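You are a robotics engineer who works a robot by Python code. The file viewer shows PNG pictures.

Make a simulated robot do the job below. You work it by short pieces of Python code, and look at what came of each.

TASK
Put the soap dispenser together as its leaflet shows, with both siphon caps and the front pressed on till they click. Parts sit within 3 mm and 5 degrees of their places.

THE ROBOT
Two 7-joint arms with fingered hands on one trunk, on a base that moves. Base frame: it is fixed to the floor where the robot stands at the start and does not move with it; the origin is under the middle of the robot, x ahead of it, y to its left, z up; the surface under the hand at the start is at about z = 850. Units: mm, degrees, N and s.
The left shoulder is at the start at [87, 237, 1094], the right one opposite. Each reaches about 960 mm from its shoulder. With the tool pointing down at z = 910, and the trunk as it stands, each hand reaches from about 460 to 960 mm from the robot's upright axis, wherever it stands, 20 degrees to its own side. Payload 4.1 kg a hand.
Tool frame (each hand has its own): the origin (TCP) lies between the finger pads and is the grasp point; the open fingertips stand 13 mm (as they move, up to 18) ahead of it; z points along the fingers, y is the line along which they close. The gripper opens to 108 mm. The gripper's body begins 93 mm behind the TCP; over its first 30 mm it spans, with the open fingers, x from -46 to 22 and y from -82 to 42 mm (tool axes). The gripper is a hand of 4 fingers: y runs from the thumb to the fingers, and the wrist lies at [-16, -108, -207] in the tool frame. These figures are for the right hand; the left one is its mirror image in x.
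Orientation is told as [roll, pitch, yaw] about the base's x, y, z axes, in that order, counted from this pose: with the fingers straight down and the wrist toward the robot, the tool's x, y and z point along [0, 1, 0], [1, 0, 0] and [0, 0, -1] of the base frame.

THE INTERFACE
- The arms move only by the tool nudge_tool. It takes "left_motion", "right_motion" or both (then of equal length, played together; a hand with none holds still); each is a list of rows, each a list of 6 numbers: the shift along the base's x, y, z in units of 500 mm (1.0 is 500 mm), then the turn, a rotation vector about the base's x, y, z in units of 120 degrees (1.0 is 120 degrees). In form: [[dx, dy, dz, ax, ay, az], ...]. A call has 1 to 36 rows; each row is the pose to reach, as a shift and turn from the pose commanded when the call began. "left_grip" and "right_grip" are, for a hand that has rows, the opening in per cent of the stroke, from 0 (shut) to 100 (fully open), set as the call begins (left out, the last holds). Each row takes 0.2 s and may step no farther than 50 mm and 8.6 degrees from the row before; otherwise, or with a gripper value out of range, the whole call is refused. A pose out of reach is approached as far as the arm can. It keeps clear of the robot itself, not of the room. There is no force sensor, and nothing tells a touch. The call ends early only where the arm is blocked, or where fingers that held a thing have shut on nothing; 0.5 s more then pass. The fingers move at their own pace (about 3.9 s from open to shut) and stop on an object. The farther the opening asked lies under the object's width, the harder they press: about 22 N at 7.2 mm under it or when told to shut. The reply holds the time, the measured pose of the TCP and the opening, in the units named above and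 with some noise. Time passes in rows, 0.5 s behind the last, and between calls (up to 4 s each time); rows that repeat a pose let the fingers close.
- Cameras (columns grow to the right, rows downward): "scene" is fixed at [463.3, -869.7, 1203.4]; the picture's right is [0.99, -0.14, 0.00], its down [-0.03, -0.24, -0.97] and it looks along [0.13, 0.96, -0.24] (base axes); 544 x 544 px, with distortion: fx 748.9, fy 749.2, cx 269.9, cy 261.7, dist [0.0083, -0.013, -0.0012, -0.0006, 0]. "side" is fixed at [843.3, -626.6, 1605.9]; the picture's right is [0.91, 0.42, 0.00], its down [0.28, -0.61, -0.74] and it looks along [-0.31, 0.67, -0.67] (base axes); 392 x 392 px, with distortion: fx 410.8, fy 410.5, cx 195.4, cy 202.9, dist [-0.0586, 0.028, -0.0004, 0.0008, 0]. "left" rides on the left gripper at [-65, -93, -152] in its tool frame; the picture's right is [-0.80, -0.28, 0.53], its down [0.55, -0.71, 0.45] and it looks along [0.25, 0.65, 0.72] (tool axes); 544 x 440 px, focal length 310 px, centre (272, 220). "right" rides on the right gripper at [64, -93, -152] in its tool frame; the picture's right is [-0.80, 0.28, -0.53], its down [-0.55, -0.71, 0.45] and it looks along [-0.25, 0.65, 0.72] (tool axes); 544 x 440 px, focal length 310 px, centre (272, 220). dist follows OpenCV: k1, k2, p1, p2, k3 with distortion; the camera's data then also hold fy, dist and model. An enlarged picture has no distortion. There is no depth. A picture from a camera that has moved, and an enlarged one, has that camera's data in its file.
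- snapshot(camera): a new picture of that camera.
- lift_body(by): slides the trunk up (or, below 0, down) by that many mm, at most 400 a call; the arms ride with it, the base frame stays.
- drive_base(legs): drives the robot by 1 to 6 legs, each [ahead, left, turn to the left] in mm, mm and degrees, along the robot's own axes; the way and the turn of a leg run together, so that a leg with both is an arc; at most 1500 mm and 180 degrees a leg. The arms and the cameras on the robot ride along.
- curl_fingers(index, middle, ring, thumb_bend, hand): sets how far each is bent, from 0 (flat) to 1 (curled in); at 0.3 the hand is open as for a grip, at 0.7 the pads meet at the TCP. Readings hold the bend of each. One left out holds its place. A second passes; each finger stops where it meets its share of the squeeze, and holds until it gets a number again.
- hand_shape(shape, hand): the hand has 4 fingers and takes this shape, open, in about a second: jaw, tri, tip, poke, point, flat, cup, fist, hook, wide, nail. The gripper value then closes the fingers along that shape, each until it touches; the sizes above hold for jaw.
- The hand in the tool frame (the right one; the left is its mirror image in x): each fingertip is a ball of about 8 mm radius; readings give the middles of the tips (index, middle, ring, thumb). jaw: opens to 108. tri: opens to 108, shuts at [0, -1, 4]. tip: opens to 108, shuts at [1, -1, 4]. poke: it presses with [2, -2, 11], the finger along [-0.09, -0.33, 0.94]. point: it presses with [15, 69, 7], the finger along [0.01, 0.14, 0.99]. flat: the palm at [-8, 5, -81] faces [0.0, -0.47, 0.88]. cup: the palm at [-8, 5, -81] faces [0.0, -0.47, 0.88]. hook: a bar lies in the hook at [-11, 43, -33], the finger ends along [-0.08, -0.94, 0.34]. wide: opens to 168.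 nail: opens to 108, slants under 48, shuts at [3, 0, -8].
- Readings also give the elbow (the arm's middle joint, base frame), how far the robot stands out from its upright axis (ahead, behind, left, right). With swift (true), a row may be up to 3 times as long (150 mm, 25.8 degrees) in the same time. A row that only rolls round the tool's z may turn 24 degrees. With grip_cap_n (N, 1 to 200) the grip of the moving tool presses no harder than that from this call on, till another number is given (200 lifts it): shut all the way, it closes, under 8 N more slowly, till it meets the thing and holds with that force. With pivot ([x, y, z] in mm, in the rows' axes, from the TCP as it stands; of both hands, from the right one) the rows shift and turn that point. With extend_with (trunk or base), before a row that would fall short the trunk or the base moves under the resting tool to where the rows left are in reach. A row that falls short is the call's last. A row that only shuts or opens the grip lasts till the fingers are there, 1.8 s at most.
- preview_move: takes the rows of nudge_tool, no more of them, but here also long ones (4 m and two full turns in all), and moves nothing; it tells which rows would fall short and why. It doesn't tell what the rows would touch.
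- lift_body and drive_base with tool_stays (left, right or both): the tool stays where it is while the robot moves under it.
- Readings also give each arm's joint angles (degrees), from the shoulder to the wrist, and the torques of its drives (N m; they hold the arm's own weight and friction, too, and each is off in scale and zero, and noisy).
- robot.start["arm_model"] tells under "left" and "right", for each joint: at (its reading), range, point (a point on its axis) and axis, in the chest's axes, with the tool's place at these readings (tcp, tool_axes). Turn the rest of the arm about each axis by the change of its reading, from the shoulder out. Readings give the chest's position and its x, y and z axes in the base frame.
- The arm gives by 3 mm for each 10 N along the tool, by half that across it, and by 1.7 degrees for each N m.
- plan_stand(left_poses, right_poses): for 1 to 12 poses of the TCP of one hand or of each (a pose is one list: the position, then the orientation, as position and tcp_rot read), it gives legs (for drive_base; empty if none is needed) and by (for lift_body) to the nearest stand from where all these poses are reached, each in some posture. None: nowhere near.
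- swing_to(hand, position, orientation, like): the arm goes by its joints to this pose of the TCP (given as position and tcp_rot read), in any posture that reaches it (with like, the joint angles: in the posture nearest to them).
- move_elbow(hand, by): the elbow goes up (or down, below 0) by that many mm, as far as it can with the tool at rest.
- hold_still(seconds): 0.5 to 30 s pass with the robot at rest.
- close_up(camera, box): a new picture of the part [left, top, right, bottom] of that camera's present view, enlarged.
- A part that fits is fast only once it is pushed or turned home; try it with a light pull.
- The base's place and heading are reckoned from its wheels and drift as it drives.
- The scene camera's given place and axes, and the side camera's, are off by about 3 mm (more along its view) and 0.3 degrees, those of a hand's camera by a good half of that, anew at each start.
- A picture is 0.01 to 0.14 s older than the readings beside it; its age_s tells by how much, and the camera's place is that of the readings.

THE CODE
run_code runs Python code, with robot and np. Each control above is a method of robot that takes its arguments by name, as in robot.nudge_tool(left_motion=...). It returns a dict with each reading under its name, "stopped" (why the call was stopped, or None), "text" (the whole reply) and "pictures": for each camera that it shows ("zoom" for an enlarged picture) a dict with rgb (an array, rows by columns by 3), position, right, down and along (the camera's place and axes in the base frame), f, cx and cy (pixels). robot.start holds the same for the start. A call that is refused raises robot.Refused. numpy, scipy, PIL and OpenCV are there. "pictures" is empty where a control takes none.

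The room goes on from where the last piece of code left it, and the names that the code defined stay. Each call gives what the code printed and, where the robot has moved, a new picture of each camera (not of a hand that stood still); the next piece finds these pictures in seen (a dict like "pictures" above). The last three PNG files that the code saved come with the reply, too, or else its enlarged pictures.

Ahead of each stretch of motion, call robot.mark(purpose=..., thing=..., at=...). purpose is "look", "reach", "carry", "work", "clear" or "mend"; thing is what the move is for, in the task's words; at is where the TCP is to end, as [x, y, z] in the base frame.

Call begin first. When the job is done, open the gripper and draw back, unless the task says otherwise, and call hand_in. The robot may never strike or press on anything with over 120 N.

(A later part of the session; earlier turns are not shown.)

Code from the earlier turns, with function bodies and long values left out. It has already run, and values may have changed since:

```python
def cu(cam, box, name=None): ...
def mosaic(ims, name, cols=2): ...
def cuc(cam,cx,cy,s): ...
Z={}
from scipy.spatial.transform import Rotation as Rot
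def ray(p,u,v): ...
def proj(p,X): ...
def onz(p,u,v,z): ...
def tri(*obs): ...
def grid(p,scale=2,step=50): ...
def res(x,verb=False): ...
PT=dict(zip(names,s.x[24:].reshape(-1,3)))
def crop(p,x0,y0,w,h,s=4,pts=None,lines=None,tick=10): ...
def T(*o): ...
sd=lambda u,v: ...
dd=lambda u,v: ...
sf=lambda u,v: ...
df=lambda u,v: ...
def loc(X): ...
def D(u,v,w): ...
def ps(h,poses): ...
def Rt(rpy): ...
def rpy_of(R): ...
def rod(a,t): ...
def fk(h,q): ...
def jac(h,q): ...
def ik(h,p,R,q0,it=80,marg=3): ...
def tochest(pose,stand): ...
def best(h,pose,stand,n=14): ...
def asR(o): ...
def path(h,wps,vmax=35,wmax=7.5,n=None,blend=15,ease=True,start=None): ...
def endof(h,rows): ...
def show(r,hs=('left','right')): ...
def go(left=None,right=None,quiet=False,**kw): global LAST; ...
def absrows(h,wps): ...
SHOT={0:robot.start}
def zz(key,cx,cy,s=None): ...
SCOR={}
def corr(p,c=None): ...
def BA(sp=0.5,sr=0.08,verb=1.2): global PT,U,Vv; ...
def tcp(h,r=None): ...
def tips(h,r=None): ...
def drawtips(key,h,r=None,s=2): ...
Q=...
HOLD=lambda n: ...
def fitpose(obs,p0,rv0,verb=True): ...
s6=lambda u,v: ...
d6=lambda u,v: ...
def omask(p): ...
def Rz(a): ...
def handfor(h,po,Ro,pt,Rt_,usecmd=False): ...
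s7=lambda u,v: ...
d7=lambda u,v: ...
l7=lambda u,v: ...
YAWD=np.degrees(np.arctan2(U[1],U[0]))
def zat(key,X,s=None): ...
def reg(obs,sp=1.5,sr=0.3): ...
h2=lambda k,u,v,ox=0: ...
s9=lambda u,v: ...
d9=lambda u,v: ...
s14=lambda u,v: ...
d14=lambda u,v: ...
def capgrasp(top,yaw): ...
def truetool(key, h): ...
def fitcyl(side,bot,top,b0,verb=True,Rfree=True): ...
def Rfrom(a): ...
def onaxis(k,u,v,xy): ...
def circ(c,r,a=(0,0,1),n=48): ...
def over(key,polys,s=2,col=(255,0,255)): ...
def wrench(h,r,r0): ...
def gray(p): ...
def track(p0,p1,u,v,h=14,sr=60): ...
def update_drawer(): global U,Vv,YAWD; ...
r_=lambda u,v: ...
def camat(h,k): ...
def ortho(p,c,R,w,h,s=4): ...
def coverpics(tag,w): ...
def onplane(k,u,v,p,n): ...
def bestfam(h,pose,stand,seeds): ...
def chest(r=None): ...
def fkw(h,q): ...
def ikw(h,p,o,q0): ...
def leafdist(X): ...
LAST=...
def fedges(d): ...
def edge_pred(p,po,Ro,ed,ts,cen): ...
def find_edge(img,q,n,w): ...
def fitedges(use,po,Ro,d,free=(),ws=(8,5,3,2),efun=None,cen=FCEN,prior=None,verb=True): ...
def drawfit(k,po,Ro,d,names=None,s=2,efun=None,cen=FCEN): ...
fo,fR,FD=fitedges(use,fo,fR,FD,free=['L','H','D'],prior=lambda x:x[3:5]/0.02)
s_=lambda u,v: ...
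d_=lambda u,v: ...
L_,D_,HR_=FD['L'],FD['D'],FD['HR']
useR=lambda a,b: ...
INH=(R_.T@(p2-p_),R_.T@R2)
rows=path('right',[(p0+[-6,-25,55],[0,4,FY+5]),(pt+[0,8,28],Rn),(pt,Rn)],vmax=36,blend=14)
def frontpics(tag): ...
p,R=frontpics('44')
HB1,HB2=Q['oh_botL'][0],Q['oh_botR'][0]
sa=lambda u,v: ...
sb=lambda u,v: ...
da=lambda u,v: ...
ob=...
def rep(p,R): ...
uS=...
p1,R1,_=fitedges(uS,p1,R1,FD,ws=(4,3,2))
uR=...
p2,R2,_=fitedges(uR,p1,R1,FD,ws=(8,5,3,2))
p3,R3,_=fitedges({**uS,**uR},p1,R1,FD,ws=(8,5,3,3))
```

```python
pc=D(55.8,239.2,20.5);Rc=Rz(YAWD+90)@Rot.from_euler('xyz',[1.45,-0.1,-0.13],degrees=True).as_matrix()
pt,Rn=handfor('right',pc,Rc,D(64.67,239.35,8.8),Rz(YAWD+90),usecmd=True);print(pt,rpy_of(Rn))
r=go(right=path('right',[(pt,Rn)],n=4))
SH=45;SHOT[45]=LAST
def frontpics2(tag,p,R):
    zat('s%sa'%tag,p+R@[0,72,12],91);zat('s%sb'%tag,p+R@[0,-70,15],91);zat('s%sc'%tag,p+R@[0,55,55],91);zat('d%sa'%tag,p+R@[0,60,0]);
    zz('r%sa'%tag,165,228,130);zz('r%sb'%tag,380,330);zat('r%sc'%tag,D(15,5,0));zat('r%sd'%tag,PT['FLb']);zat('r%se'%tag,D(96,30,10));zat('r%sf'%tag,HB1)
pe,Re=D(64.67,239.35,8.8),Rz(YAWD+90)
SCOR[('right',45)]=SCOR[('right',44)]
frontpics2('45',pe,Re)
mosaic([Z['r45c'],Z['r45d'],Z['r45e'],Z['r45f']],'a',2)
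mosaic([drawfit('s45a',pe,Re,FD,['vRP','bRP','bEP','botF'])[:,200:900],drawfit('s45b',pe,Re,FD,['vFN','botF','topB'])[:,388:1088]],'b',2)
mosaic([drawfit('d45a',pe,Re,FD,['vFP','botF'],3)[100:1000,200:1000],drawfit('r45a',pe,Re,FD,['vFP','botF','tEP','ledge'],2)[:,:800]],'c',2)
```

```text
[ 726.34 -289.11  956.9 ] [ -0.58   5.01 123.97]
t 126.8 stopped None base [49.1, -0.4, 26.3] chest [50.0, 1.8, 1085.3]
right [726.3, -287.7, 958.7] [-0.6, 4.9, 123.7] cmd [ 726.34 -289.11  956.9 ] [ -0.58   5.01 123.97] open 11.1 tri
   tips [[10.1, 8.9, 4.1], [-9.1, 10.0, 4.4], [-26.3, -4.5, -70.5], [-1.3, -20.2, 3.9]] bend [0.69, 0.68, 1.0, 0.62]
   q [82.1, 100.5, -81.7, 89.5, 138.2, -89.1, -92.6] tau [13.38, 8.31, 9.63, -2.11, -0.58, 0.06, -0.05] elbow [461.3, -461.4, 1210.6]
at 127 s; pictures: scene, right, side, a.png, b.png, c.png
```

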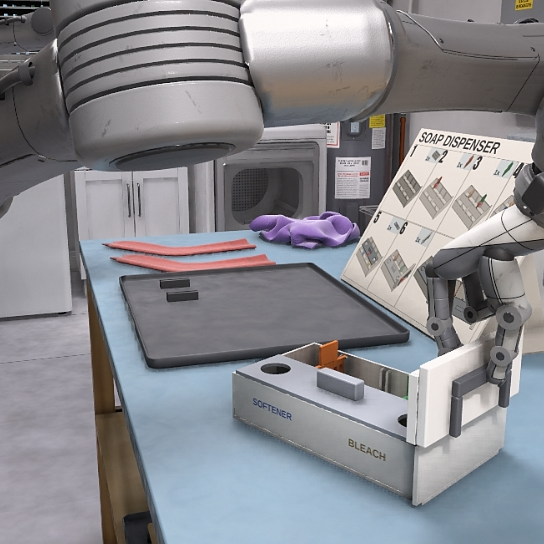

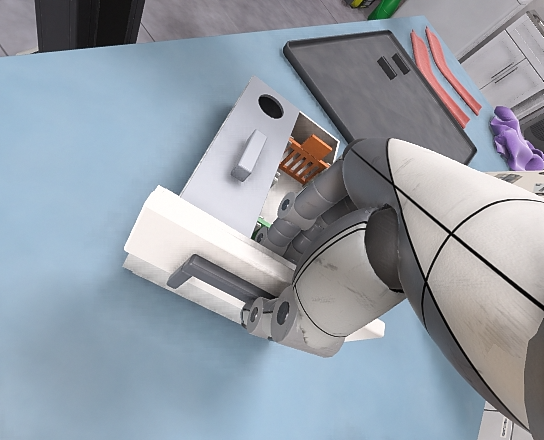

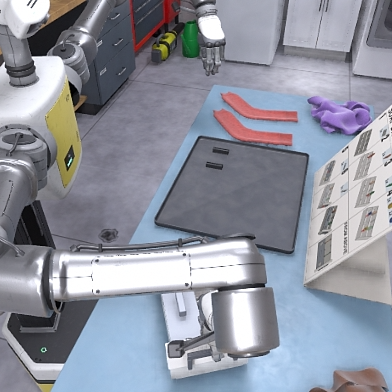

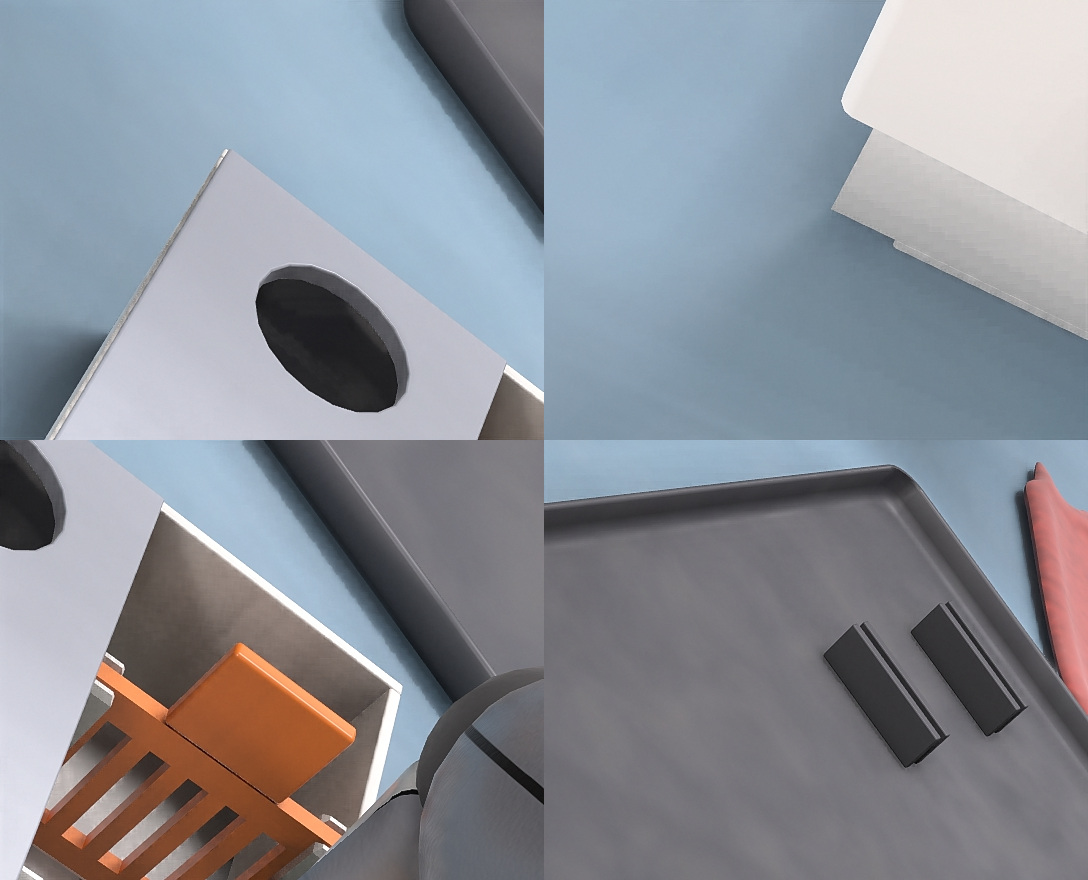

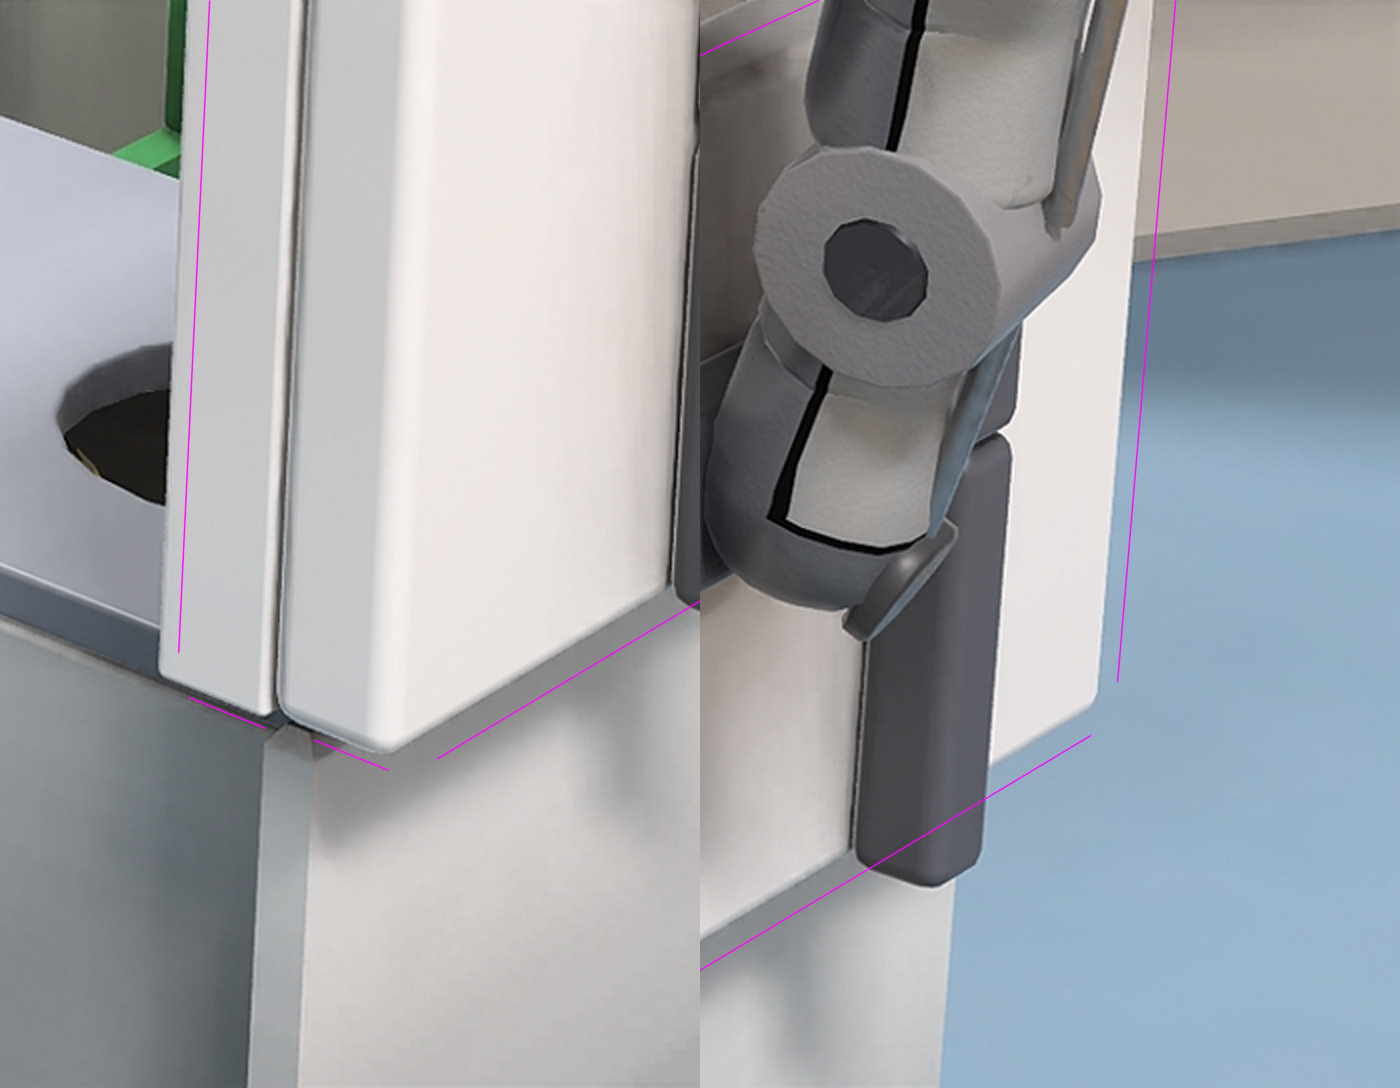

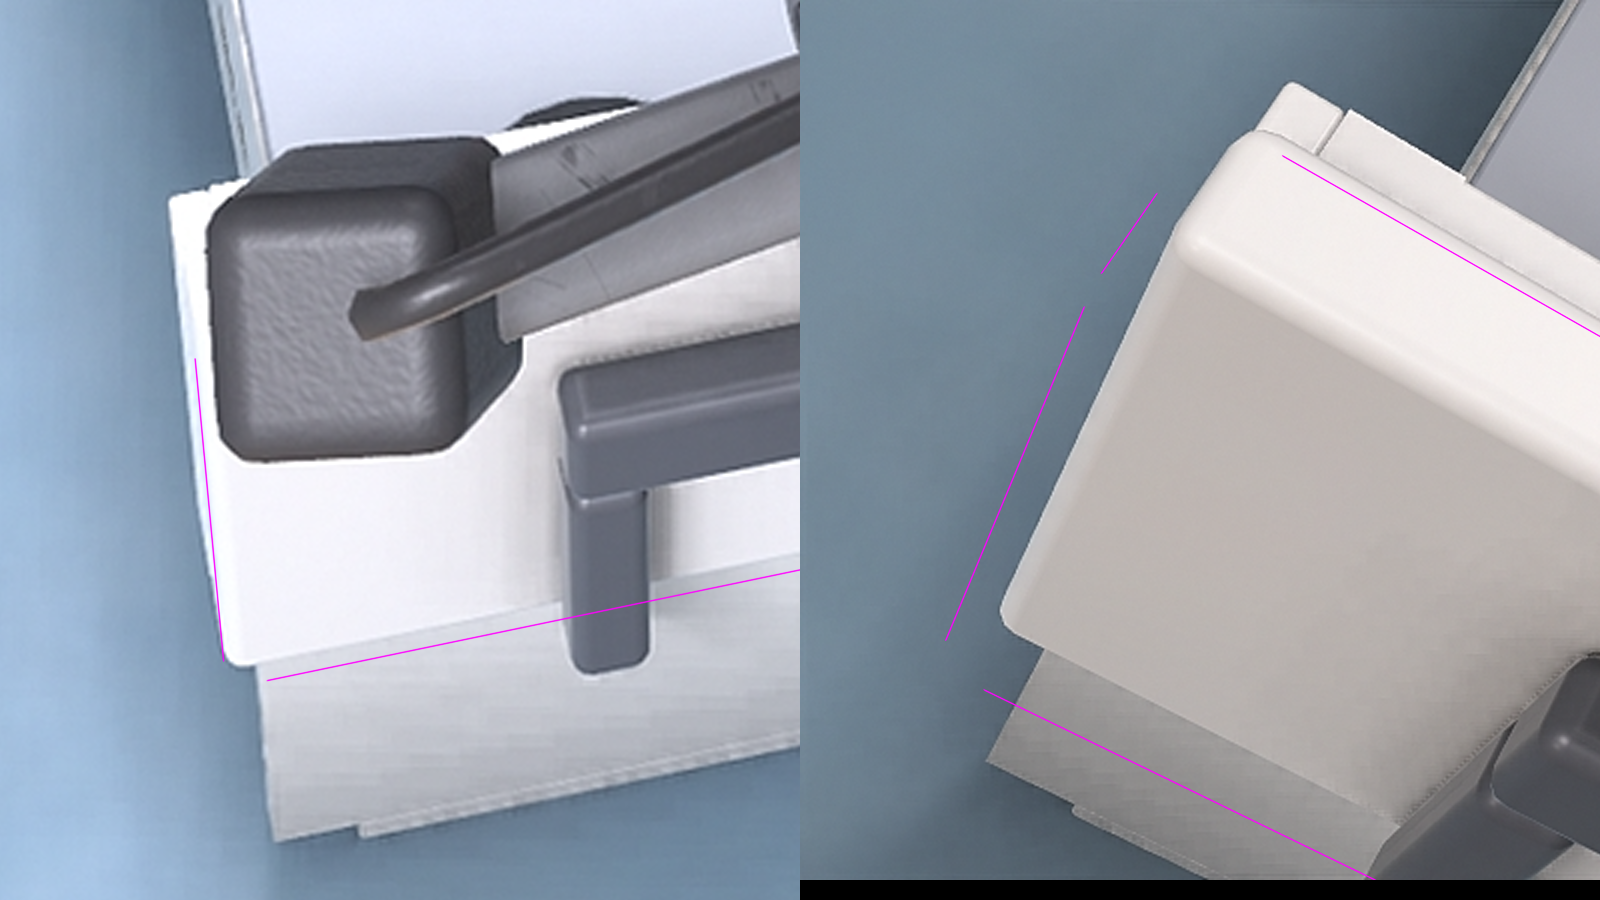

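```python
ROB45=[('A','r45c',225,149),('B','r45e',403,246),('FLb','r45d',287,208),(HB1,'r45f',278,215),(HB2,'r45f',363,330)]
reg(ROB45,sp=4,sr=0.5)
sa=lambda u,v:('s45a',(u+200)/2-.25,v/2-.25)
sb=lambda u,v:('s45b',(u-700+388)/2-.25,v/2-.25)
da=lambda u,v:('d45a',(u+200)/3-.33,(v+100)/3-.33)
ob=[((D_,L_,0),*sa(157,674)),((0,L_,0),*sa(271,719)),((-9.7,L_-.3,0.3),*sa(388,758)),((-9.7,-L_+.3,0.3),*sb(1098,703)),((D_,L_,HR_),*da(167,196)),((-9.7,L_-.3,0.3),*da(227,668)),
((D_,L_,HR_),*h2('r45a',1290,80,800)),((-9.7,L_-.3,0.3),*h2('r45a',996,622,800))]
p1,R1=fitpose(ob,pe,[0,0,127]);rep(p1,R1)
def usets(t):
    uS={'s%sa'%t:[('vRP',0,.7),'bRP',('botF',.85,1)],'s%sb'%t:[('vFN',0,.5),('botF',0,.12)],'s%sc'%t:[('vRP',.5,1),('topB',.65,1)],'d%sa'%t:[('vFP',0,.2),('ledge',.98,1.01)]}
    uR={'r%sa'%t:['vFP','tEP',('ledge',.92,.99)],'r%sb'%t:[('vFN',.65,1),'tEN',('topB',0,.03)],'r%sd'%t:[('botF',.9,1),('vFP',0,.25)]}
    return uS,uR
uS,uR=usets('45')
p2,R2,_=fitedges(uS,p1,R1,FD,ws=(6,4,3,2));rep(p2,R2)
p3,R3,_=fitedges(uR,p1,R1,FD,ws=(12,8,5,3,2));rep(p3,R3)
p4,R4,d4=fitedges({**uS,**uR},p3,R3,FD,free=['L','H','T'],ws=(10,8,5,3,3));rep(p4,R4)
```

```text
reg right 45 [-5.06 -1.8   0.    0.01  0.02  0.33] res [-0.4 -0.4 -0.1  0.2  0.2  0.1  1.2  1.2 -0.9 -1. ]
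pose [ 718.24 -290.75  912.04   -0.17    0.22  127.07] res [ 1.   0.  -2.9 -1.2 -0.   0.5  0.   0.3  2.2 -1.9  3.2 -1.5 -1.6 -0.6 -1.2  2.7]
origin [ 65.77 237.25   9.2 ] ends [-12.48 237.11   8.97] [144.03 237.38   9.42] top [ 65.57 236.99  77.69] eul [-0.17  0.22 -0.1 ]
fit [ 717.61 -292.23  913.      0.05    0.48  127.25] sd [0.12 0.24 0.13 0.05 0.08 0.03]
s45a vRP 15 0.4/0.9; s45a bRP 4 2.2/0.3; s45a botF 8 0.1/0.2; s45b vFN 12 0.0/0.3; s45b botF 6 -0.1/1.0; s45c vRP 10 -0.2/0.7; s45c topB 20 0.3/0.1; d45a vFP 4 -0.7/0.5; d45a ledge 4 -1.0/0.5
origin [ 64.38 238.05  10.16] ends [-13.87 238.16  10.22] [142.63 237.94  10.1 ] top [ 64.43 237.47  78.66] eul [0.05 0.48 0.08]
fit [ 718.01 -290.63  912.28    0.09   -0.15  127.14] sd [0.07 0.08 0.09 0.06 0.2  0.09]
r45a vFP 24 -0.1/0.2; r45a tEP 4 0.6/0.1; r45a ledge 4 0.4/1.3; r45b vFN 8 -0.2/0.1; r45b tEN 4 0.4/0.2; r45b topB 4 -1.1/0.7; r45d botF 5 0.1/0.1; r45d vFP 6 -0.1/0.1
origin [ 65.66 237.02   9.44] ends [-12.59 236.97   9.57] [143.91 237.06   9.32] top [ 65.77 237.2   77.94] eul [ 0.09 -0.15 -0.03]
fit [ 718.1  -291.04  911.82    0.04    0.1   126.91   78.06   69.34    9.71] sd [0.06 0.08 0.09 0.05 0.09 0.04 0.07 0.1  0.08]
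s45a vRP 15 -0.1/0.7; s45a bRP 4 0.4/0.1; s45a botF 8 0.2/0.2; s45b vFN 12 -0.2/0.2; s45b botF 5 -3.5/0.1; s45c vRP 10 0.5/0.9; s45c topB 20 0.2/0.4; d45a vFP 4 3.0/0.2; d45a ledge 4 -1.3/0.6; r45a vFP 24 -0.0/0.2; r45a tEP 4 -0.3/0.4; r45a ledge 4 1.9/1.2; r45b vFN 8 0.3/0.4; r45b tEN 4 -0.0/0.2; r45b topB 4 -1.6/1.3; r45d botF 5 0.1/0.2; r45d vFP 6 0.0/0.1
origin [ 65.48 237.4    8.98] ends [-12.77 237.04   9.04] [143.73 237.76   8.92] top [ 65.53 237.28  77.48] eul [ 0.04  0.1  -0.26]
at 127 s; pictures: none, as the robot has not moved
```

```python
pc=D(65.1,237.5,9.5);Rc=Rz(YAWD+90)@Rot.from_euler('xyz',[0.05,0.15,-0.03],degrees=True).as_matrix()
pt,Rn=handfor('right',pc,Rc,D(64.8,239.1,8.3),Rz(YAWD+90),usecmd=True);print(pt,rpy_of(Rn))
r=go(right=path('right',[(pt,Rn)],n=1))
SH=46;SHOT[46]=LAST
pe,Re=D(64.67,239.35,8.3),Rz(YAWD+90)
SCOR[('right',46)]=SCOR[('right',45)]
frontpics2('46',pe,Re)
def autoreg(t):
    ob=[]
    for n,k,u,v in ROB45:
        k2=k.replace('45',t);d,sc=track(Z[k],Z[k2],u,v,h=12)
        print(k2,d,round(sc,2),end='; ')
        if sc>0.85: ob.append((n,k2,u+d[0],v+d[1]))
    reg(ob,sp=4,sr=0.5)
autoreg('46')
uS,uR=usets('46')
pt45,Rt45=truetool('r45a','right');pt46,Rt46=truetool('r46a','right');dR=Rt46@Rt45.T
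pg,Rg=pt46+dR@(p3-pt45),dR@R3;rep(pg,Rg)
p3b,R3b,_=fitedges(uR,pg,Rg,FD,ws=(8,5,3,2));rep(p3b,R3b)
p2b,R2b,_=fitedges(uS,p3b+(p2-p3),R2,FD,ws=(6,4,3,2));rep(p2b,R2b)
mosaic([drawfit('s46a',pe,Re,FD,['vRP','bRP','bEP','botF'])[:,200:900],drawfit('s46b',pe,Re,FD,['vFN','botF','topB'])[:,388:1088]],'b',2)
```

```text
[ 727.1  -290.68  955.7 ] [ -0.62   4.86 124.  ]
t 127.5 stopped None base [49.1, -0.4, 26.3] chest [50.0, 1.7, 1085.3]
right [727.5, -291.0, 956.8] [-0.6, 4.9, 123.8] cmd [ 727.1  -290.68  955.7 ] [ -0.62   4.86 124.  ] open 10.8 tri
   tips [[8.7, 10.1, 5.0], [-9.1, 10.0, 4.4], [-26.3, -4.5, -70.5], [-1.3, -20.2, 3.9]] bend [0.68, 0.68, 1.0, 0.62]
   q [81.9, 100.4, -81.8, 89.0, 138.3, -89.2, -93.0] tau [12.28, 7.96, 10.19, -2.37, -0.68, 0.09, 0.05] elbow [461.0, -460.7, 1208.1]
r46c [-18.29  13.51] 0.91; r46e [-17.62  14.64] 0.99; r46d [-30.56  21.96] 0.99; r46f [-10.28  11.23] 1.0; r46f [-10.38  11.19] 1.0; reg right 46 [-3.55 -2.22  1.13  0.19  0.01  0.29] res [-0.2 -0.2 -0.   0.2  0.1  0.   1.1  1.1 -0.9 -1.1]
origin [ 65.63 238.34   7.74] ends [-12.63 238.61   7.92] [143.88 238.07   7.56] top [ 65.78 238.68  76.24] eul [ 0.13 -0.28  0.2 ]
fit [ 719.32 -290.96  910.83   -1.24    0.02  126.84] sd [0.11 0.12 0.1  0.07 0.2  0.13]
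r46a vFP 24 0.0/0.2; r46a tEP 4 0.3/0.5; r46a ledge 4 -1.0/1.5; r46b vFN 1 -1.0/0.0; r46b tEN 3 0.2/0.2; r46b topB 1 -0.7/0.0; r46d botF 5 -0.1/0.7; r46d vFP 6 -0.1/0.0
origin [ 66.51 238.07   7.99] ends [-11.72 237.62   6.3 ] [144.74 238.52   9.68] top [ 65.03 238.04  76.47] eul [-1.24  0.02 -0.33]
fit [ 718.8  -291.98  911.01   -0.54    0.53  126.96] sd [0.29 0.32 0.4  0.26 0.12 0.29]
s46a vRP 15 0.0/0.6; s46a bRP 4 0.8/0.3; s46a botF 8 -0.3/0.2; s46b botF 5 0.1/0.9; s46c vRP 10 -0.1/0.2; s46c topB 20 0.0/0.2; d46a vFP 4 -0.3/0.3; d46a ledge 4 -1.2/0.4
origin [ 65.47 238.57   8.17] ends [-12.78 238.28   7.43] [143.72 238.85   8.91] top [ 64.82 237.93  76.66] eul [-0.54  0.53 -0.21]
at 127 s; pictures: scene, side, b.png
```

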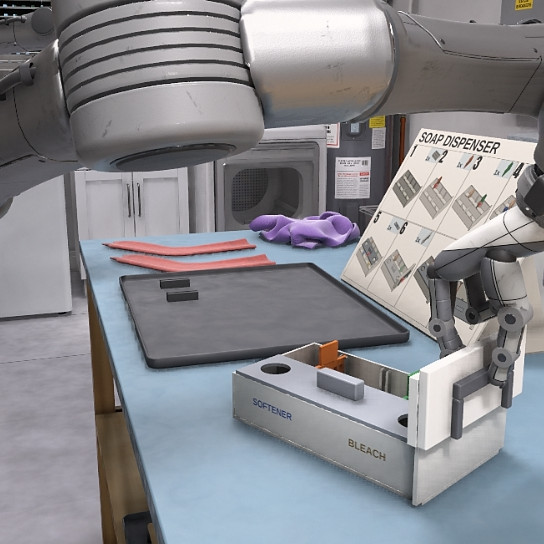

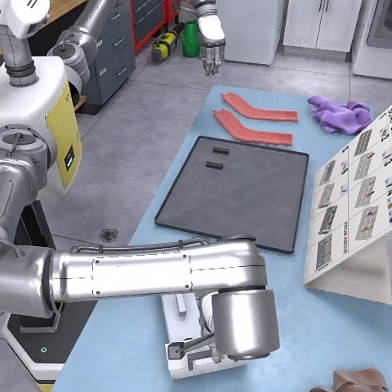

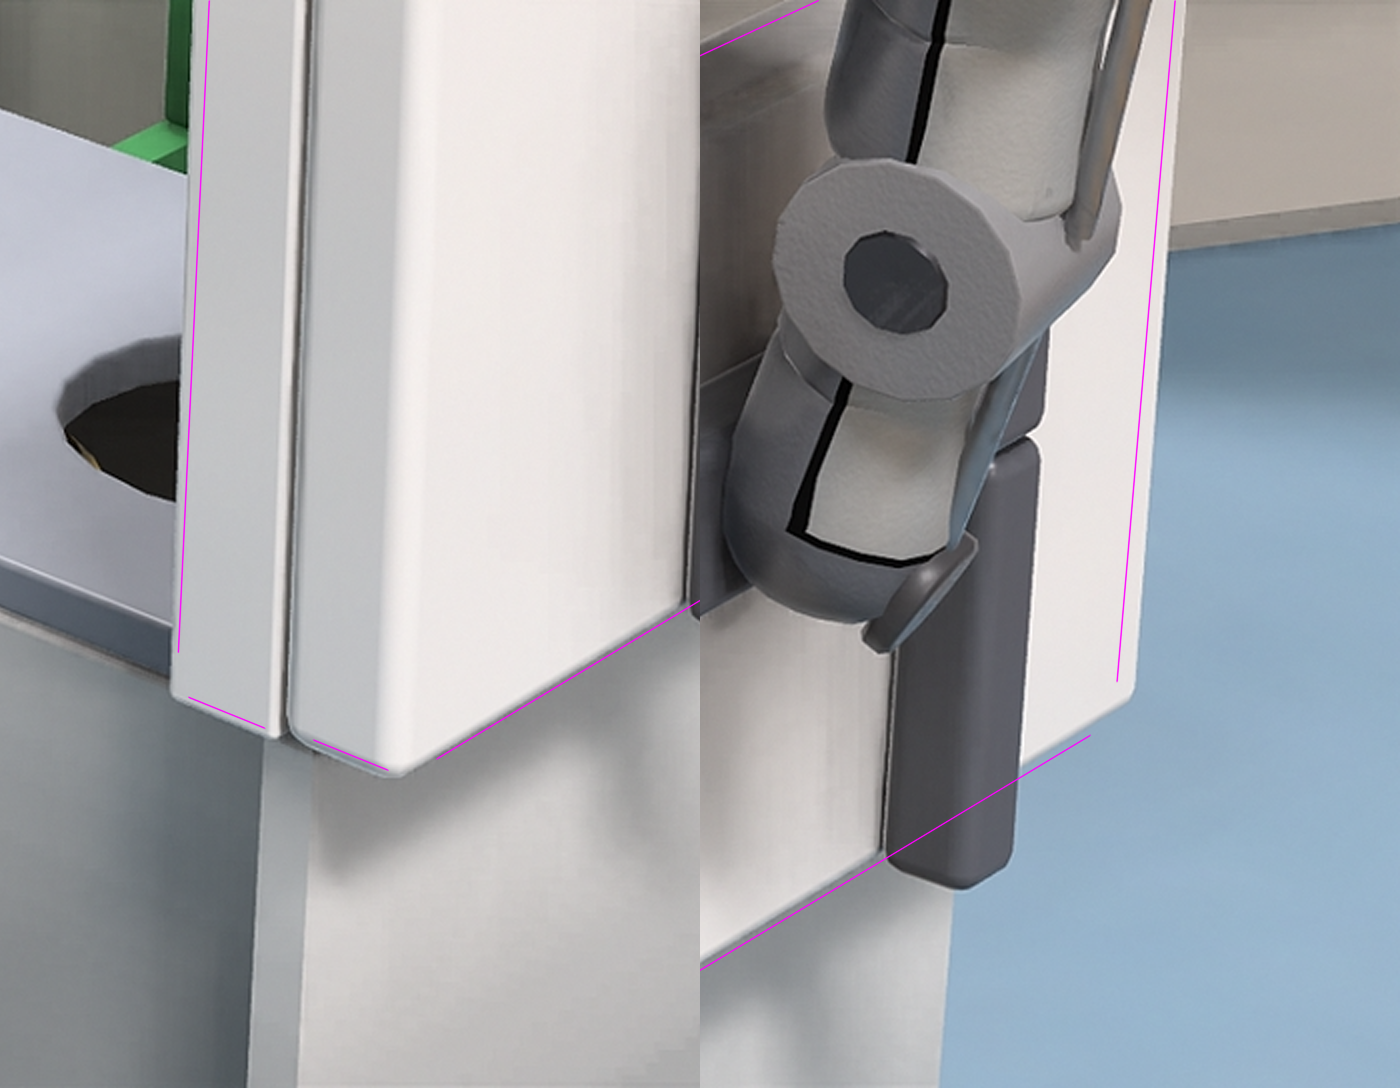

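```python
def trk(k0,k1,u,v):
    d,sc=track(Z[k0],Z[k1],u,v,h=12);print(k1,d,round(sc,2),end='; ');return (k1,u+d[0],v+d[1])
def fitfront(t,ob):
    ob=ob+[((D_,L_,HR_),*trk('r45a','r%sa'%t,244.75,39.75)),((-9.7,L_-.3,0.3),*trk('r45a','r%sa'%t,97.75,310.75))]
    q=proj(corr(Z['r45b']),p3+R3@[-9.7,-L_+.3,68.2])[0];ob.append(((-9.7,-L_+.3,68.2),*trk('r45b','r%sb'%t,*q)))
    pa,Ra=fitpose(ob,pe,[0,0,127]);rep(pa,Ra)
    uS,uR=usets(t)
    pb,Rb,_=fitedges(uS,pa,Ra,FD,ws=(7,4,3,2));rep(pb,Rb)
    pc,Rc,_=fitedges(uR,pa,Ra,FD,ws=(12,8,5,3,2));rep(pc,Rc)
    return (pa,Ra),(pb,Rb),(pc,Rc)
sa=lambda u,v:('s46a',(u+200)/2-.25,v/2-.25)
sb=lambda u,v:('s46b',(u-700+388)/2-.25,v/2-.25)
res46=fitfront('46',[((D_,L_,0),*sa(169,695)),((-9.7,L_-.3,0.3),*sa(398,782)),((-9.7,-L_+.3,0.3),*sb(1134,699))])
print(wrench('right',SHOT[46],SHOT[45]))
```

```text
r46a [ 3.06 -0.49] 0.99; r46a [10.82 -0.63] 1.0; r46b [8.07 7.99] 1.0; pose [ 719.8  -291.44  911.06   -1.19   -0.5   126.26] res [ 0.6 -0.4 -0.6  1.  -0.4  1.2 -0.3 -0.5 -0.1 -0.   1.3  0.1]
origin [ 66.6  238.74   8.22] ends [-11.63 237.48   6.59] [144.83 240.     9.85] top [ 65.17 239.32  76.7 ] eul [-1.19 -0.5  -0.91]
fit [ 719.41 -292.61  911.93   -1.15    0.31  126.3 ] sd [0.12 0.23 0.13 0.05 0.08 0.03]
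s46a vRP 15 0.3/0.6; s46a bRP 4 2.2/0.2; s46a botF 8 0.0/0.1; s46b vFN 12 0.1/0.3; s46b botF 6 -0.1/0.6; s46c vRP 10 -0.3/0.5; s46c topB 20 0.2/0.1; d46a vFP 4 -0.5/0.1; d46a ledge 4 -1.3/0.5
origin [ 65.57 239.44   9.08] ends [-12.66 238.26   7.52] [143.8  240.62  10.65] top [ 64.21 239.04  77.57] eul [-1.15  0.31 -0.87]
fit [ 719.9  -291.6   910.83   -1.21   -0.17  126.1 ] sd [0.07 0.09 0.09 0.07 0.21 0.1 ]
r46a vFP 24 -0.0/0.2; r46a tEP 4 0.9/0.1; r46a ledge 4 -0.2/1.3; r46b vFN 8 -0.2/0.2; r46b tEN 4 0.3/0.2; r46b topB 4 -1.9/0.9; r46d botF 5 0.0/0.1; r46d vFP 6 -0.1/0.1
origin [ 66.58 238.93   7.99] ends [-11.64 237.47   6.34] [144.8  240.39   9.63] top [ 65.13 239.1   76.47] eul [-1.21 -0.17 -1.07]
[-0.03 -0.31  0.03]
at 127 s; pictures: none, as the robot has not moved
```

```python
pc=D(66.0,239.1,8.4);Rc=Rz(YAWD+90)@Rot.from_euler('xyz',[-1.18,-0.05,-0.93],degrees=True).as_matrix()
pt,Rn=handfor('right',pc,Rc,D(64.85,239.3,8.4),Rz(YAWD+90),usecmd=True);print(pt,rpy_of(Rn))
r=go(right=absrows('right',[(pt+[0,0,-d],Rn) for d in (0,1.0,3.5,6.5)]))
SH=47;SHOT[47]=LAST
print(wrench('right',SHOT[47],SHOT[46]))
pe,Re=D(64.67,239.35,2),Rz(YAWD+90)
SCOR[('right',47)]=SCOR[('right',46)]
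frontpics2('47',pe,Re)
mosaic([drawfit('s47a',pe,Re,FD,['vRP','bRP','bEP','botF'])[:,200:900],drawfit('s47b',pe,Re,FD,['vFN','botF','topB'])[:,388:1088]],'b',2)
mosaic([Z['r47a'],Z['r47d'],Z['d47a']],'c',3)
```

```text
[ 726.99 -290.83  955.55] [  0.56   4.96 125.03]
t 128.8 stopped None base [49.1, -0.4, 26.3] chest [49.2, 2.1, 1086.7]
right [726.2, -290.5, 953.9] [0.6, 4.9, 125.1] cmd [ 726.99 -290.83  949.05] [  0.56   4.96 125.03] open 11.7 tri
   tips [[10.0, 9.5, 4.5], [-9.1, 10.0, 4.4], [-26.3, -4.5, -70.5], [-1.3, -20.2, 3.9]] bend [0.69, 0.69, 1.0, 0.61]
   q [83.7, 99.3, -84.6, 88.1, 138.3, -89.9, -94.1] tau [11.99, 4.89, 8.09, -1.68, -0.6, 0.25, -0.03] elbow [464.3, -455.2, 1209.2]
[ 0.43  1.26 -5.52]
at 129 s; pictures: scene, right, side, b.png, c.png
```

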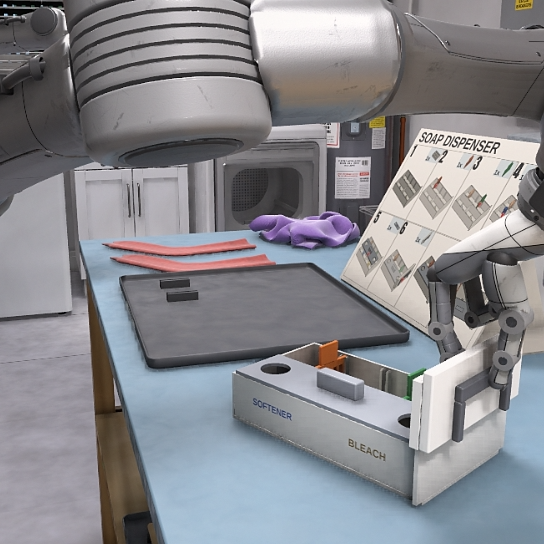

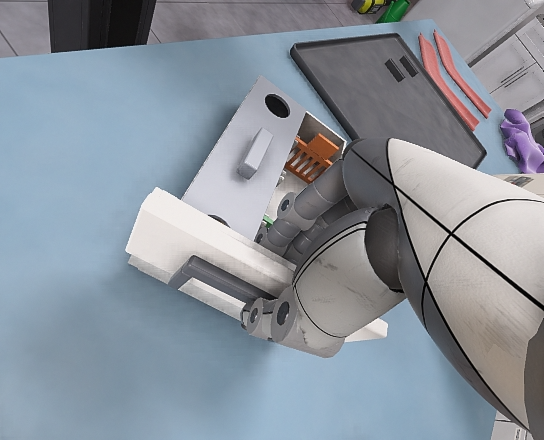

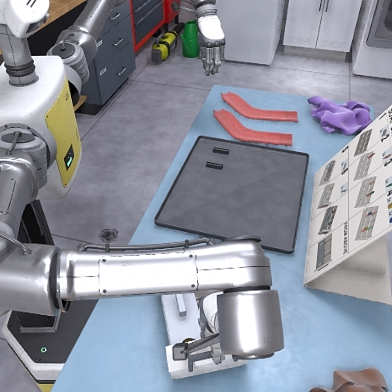

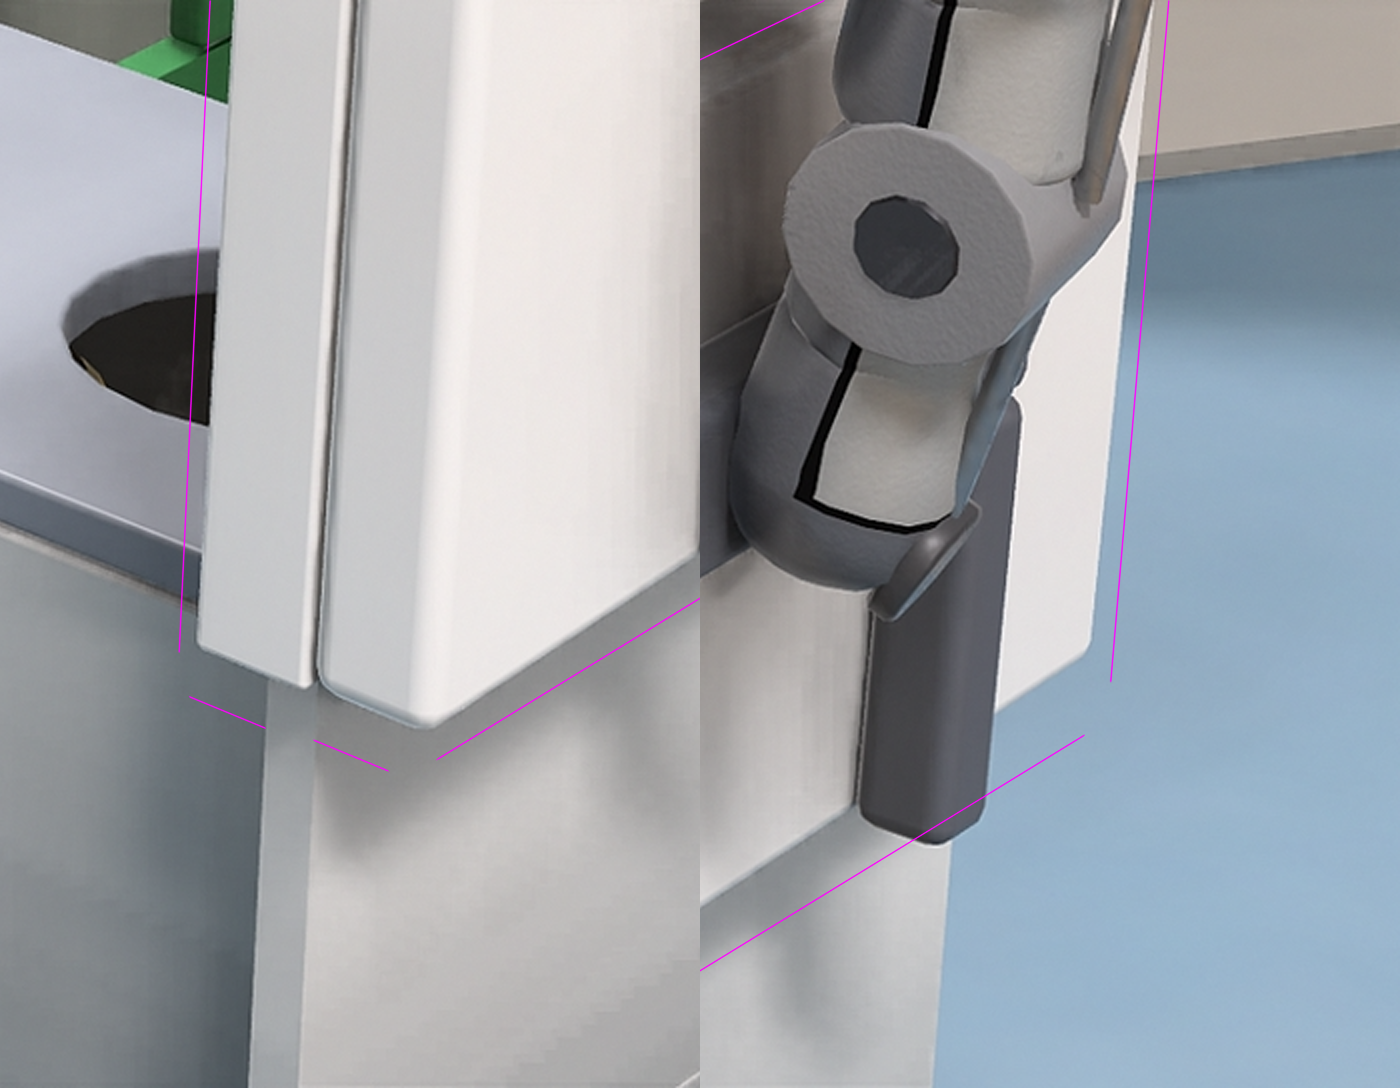

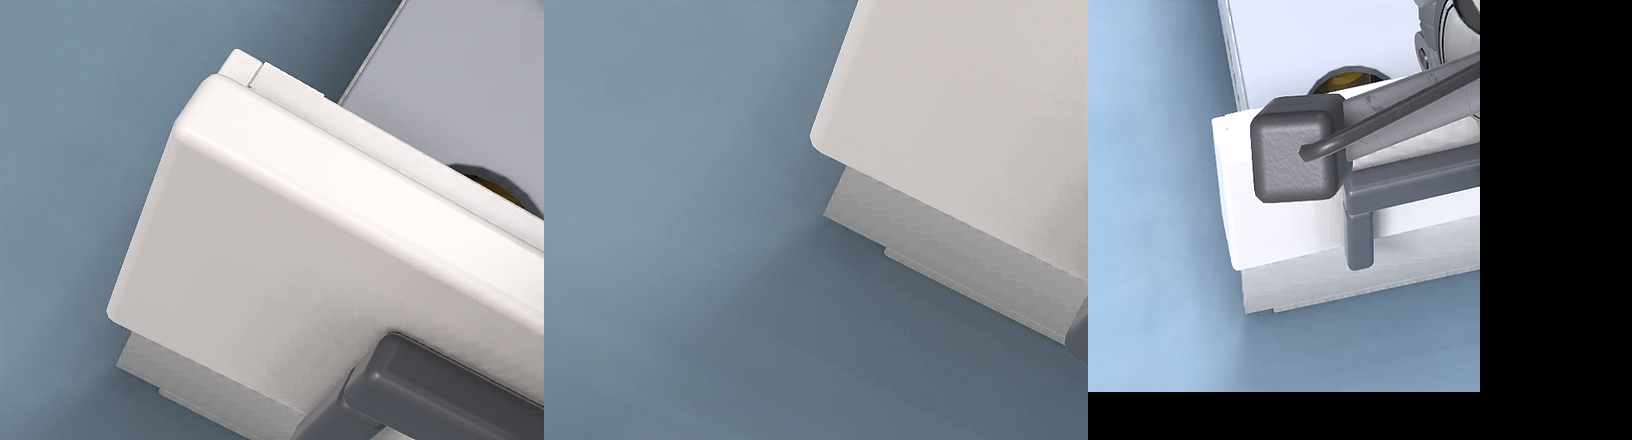

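```python
import inspect
print(SH, pe, rpy_of(Re) if 'Re' in globals() else None)
print([k for k in Z.keys() if '47' in k or '46' in k or '45' in k])
```

```text
47 [ 718.63 -293.09  904.84] [-180.      0.   -142.83]
['s45a', 's45b', 's45c', 'd45a', 'r45a', 'r45b', 'r45c', 'r45d', 'r45e', 'r45f', 's46a', 's46b', 's46c', 'd46a', 'r46a', 'r46b', 'r46c', 'r46d', 'r46e', 'r46f', 's47a', 's47b', 's47c', 'd47a', 'r47a', 'r47b', 'r47c', 'r47d', 'r47e', 'r47f']
at 129 s; pictures: none, as the robot has not moved
```

```python
update_drawer()
autoreg('47')
sa=lambda u,v:('s47a',(u+200)/2-.25,v/2-.25)
sb=lambda u,v:('s47b',(u-700+388)/2-.25,v/2-.25)
ob=[((D_,L_,0),*sa(195,648)),((-9.7,L_-.3,.3),*sa(428,732)),((-9.7,-L_+.3,.3),*sb(1091,653))]
F47=fitfront('47',ob)
print(FD)
```

```text
A s_d1 [12.86 -0.85] 0.79; A d_d1 [  4.35 -51.92] 0.32; B s_d2 [10.68 -0.1 ] 0.9; B d_d1 [-49.11  47.35] 0.34; Ab s_d1 [11.84  0.48] 0.96; FLb s_d3 [14.33  1.29] 0.99; FLb d_d3 [4.31 3.78] 0.96; FRb s_d4 [12.85  0.87] 0.99; FRb d_d4 [4.52 4.03] 0.99; FLt s_d3 [-10.53   2.6 ] 0.89; FLt d_d3 [-13.93 -41.8 ] 0.81; FRt s_d4 [-34.19 -28.73] 0.87; FRt d_d4 [36.16 47.66] 0.8; 
drawer [ 522.49 -141.41   37.19] shift [ 2.   -0.43 -0.04] rms 0.2067434175382587 5
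r47c [-7.02  1.92] 0.95; r47e [-4.94  4.57] 0.99; r47d [-8.42  6.27] 0.99; r47f [-4.81 -1.84] 1.0; r47f [-3.89 -2.42] 0.99; reg right 47 [-4.24 -2.13  0.9   0.05  0.02  0.28] res [-0.1 -0.2 -0.1  0.1  0.1  0.1  1.1  1.3 -0.9 -1.2]
r47a [-9.29  7.47] 0.99; r47a [6.45 4.98] 0.99; r47b [16.77  2.66] 1.0; pose [ 719.03 -291.54  908.74   -0.58   -1.4   128.38] res [ 0.5 -1.4  0.5  2.2 -0.7  1.2 -0.5 -1.6  0.7  0.2  0.9  0.3]
origin [ 65.84 238.4    5.9 ] ends [-12.4  240.02   5.11] [144.07 236.78   6.69] top [ 65.18 240.09  74.38] eul [-0.58 -1.4   1.2 ]
fit [ 718.48 -292.98  909.86   -0.49   -0.76  128.52] sd [0.1  0.2  0.12 0.05 0.07 0.03]
s47a vRP 15 0.2/0.9; s47a bRP 4 2.1/0.3; s47a botF 8 -0.1/0.2; s47b vFN 12 0.0/0.2; s47b botF 5 0.0/0.9; s47c vRP 10 -0.1/0.7; s47c topB 20 0.1/0.2; d47a vFP 4 -0.5/0.6; d47a ledge 4 -0.7/0.4
origin [ 64.53 239.21   7.02] ends [-13.7  241.02   6.35] [142.76 237.4    7.69] top [ 63.96 240.13  75.51] eul [-0.49 -0.76  1.33]
fit [ 719.12 -291.71  908.55   -0.46   -1.22  128.37] sd [0.07 0.08 0.1  0.07 0.2  0.09]
r47a vFP 24 -0.0/0.2; r47a tEP 4 0.9/0.3; r47a ledge 4 0.1/1.2; r47b vFN 8 -0.3/0.2; r47b tEN 4 0.4/0.2; r47b topB 4 -1.8/0.4; r47d botF 5 0.1/0.1; r47d vFP 6 -0.1/0.2
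origin [ 65.8  238.59   5.71] ends [-12.43 240.19   5.09] [144.04 236.99   6.33] top [ 65.29 240.06  74.19] eul [-0.46 -1.22  1.18]
{'T': 10.0, 'L': np.float64(78.25424221128903), 'H': np.float64(68.4980244143409), 'D': np.float64(8.762232814772513), 'HR': 59.3, 'r': 1.3}
at 129 s; pictures: 652_zoom.png, 653_zoom.png, 654_zoom.png
```

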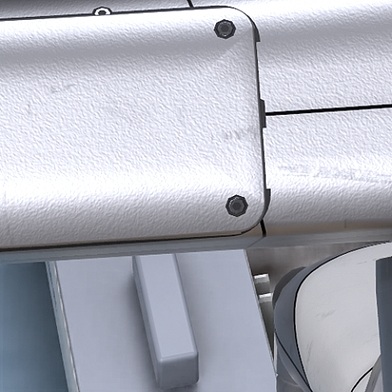

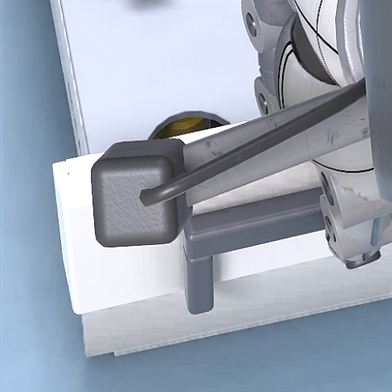

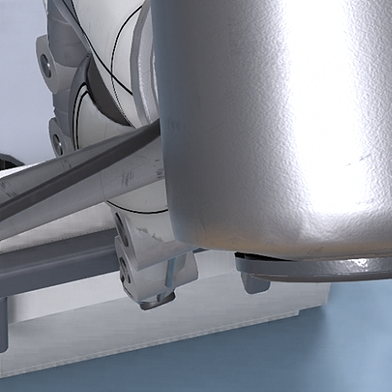

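```python
mosaic([Z['s47a'],Z['s47b'],Z['s47c'],Z['r47a'],Z['r47d'],Z['d47a']],'m47',3)
mosaic([Z['s46a'],Z['s46b'],Z['s46c'],Z['r46a'],Z['r46d'],Z['d46a']],'m46',3)
mosaic([Z['s45a'],Z['s45b'],Z['s45c'],Z['r45a'],Z['r45d'],Z['d45a']],'m45',3)
for n in (45,46,47):
    r=SHOT[n]; print(n,[ (k,r[k]) for k in r if k.startswith('right_') and k not in('right_joint torques',)])
```

```text
45 [('right_position', [726.3, -287.7, 958.7]), ('right_tcp_rot', [-0.6, 4.9, 123.7]), ('right_opening', 11.1), ('right_shape', 'tri'), ('right_bend', [0.69, 0.68, 1.0, 0.62]), ('right_fingertips', [[10.1, 8.9, 4.1], [-9.1, 10.0, 4.4], [-26.3, -4.5, -70.5], [-1.3, -20.2, 3.9]]), ('right_joint angles', [82.1, 100.5, -81.7, 89.5, 138.2, -89.1, -92.6]), ('right_elbow', [461.3, -461.4, 1210.6])]
46 [('right_position', [727.5, -291.0, 956.8]), ('right_tcp_rot', [-0.6, 4.9, 123.8]), ('right_opening', 10.8), ('right_shape', 'tri'), ('right_bend', [0.68, 0.68, 1.0, 0.62]), ('right_fingertips', [[8.7, 10.1, 5.0], [-9.1, 10.0, 4.4], [-26.3, -4.5, -70.5], [-1.3, -20.2, 3.9]]), ('right_joint angles', [81.9, 100.4, -81.8, 89.0, 138.3, -89.2, -93.0]), ('right_elbow', [461.0, -460.7, 1208.1])]
47 [('right_position', [726.2, -290.5, 953.9]), ('right_tcp_rot', [0.6, 4.9, 125.1]), ('right_opening', 11.7), ('right_shape', 'tri'), ('right_bend', [0.69, 0.69, 1.0, 0.61]), ('right_fingertips', [[10.0, 9.5, 4.5], [-9.1, 10.0, 4.4], [-26.3, -4.5, -70.5], [-1.3, -20.2, 3.9]]), ('right_joint angles', [83.7, 99.3, -84.6, 88.1, 138.3, -89.9, -94.1]), ('right_elbow', [464.3, -455.2, 1209.2])]
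at 129 s; pictures: m47.png, m46.png, m45.png
```

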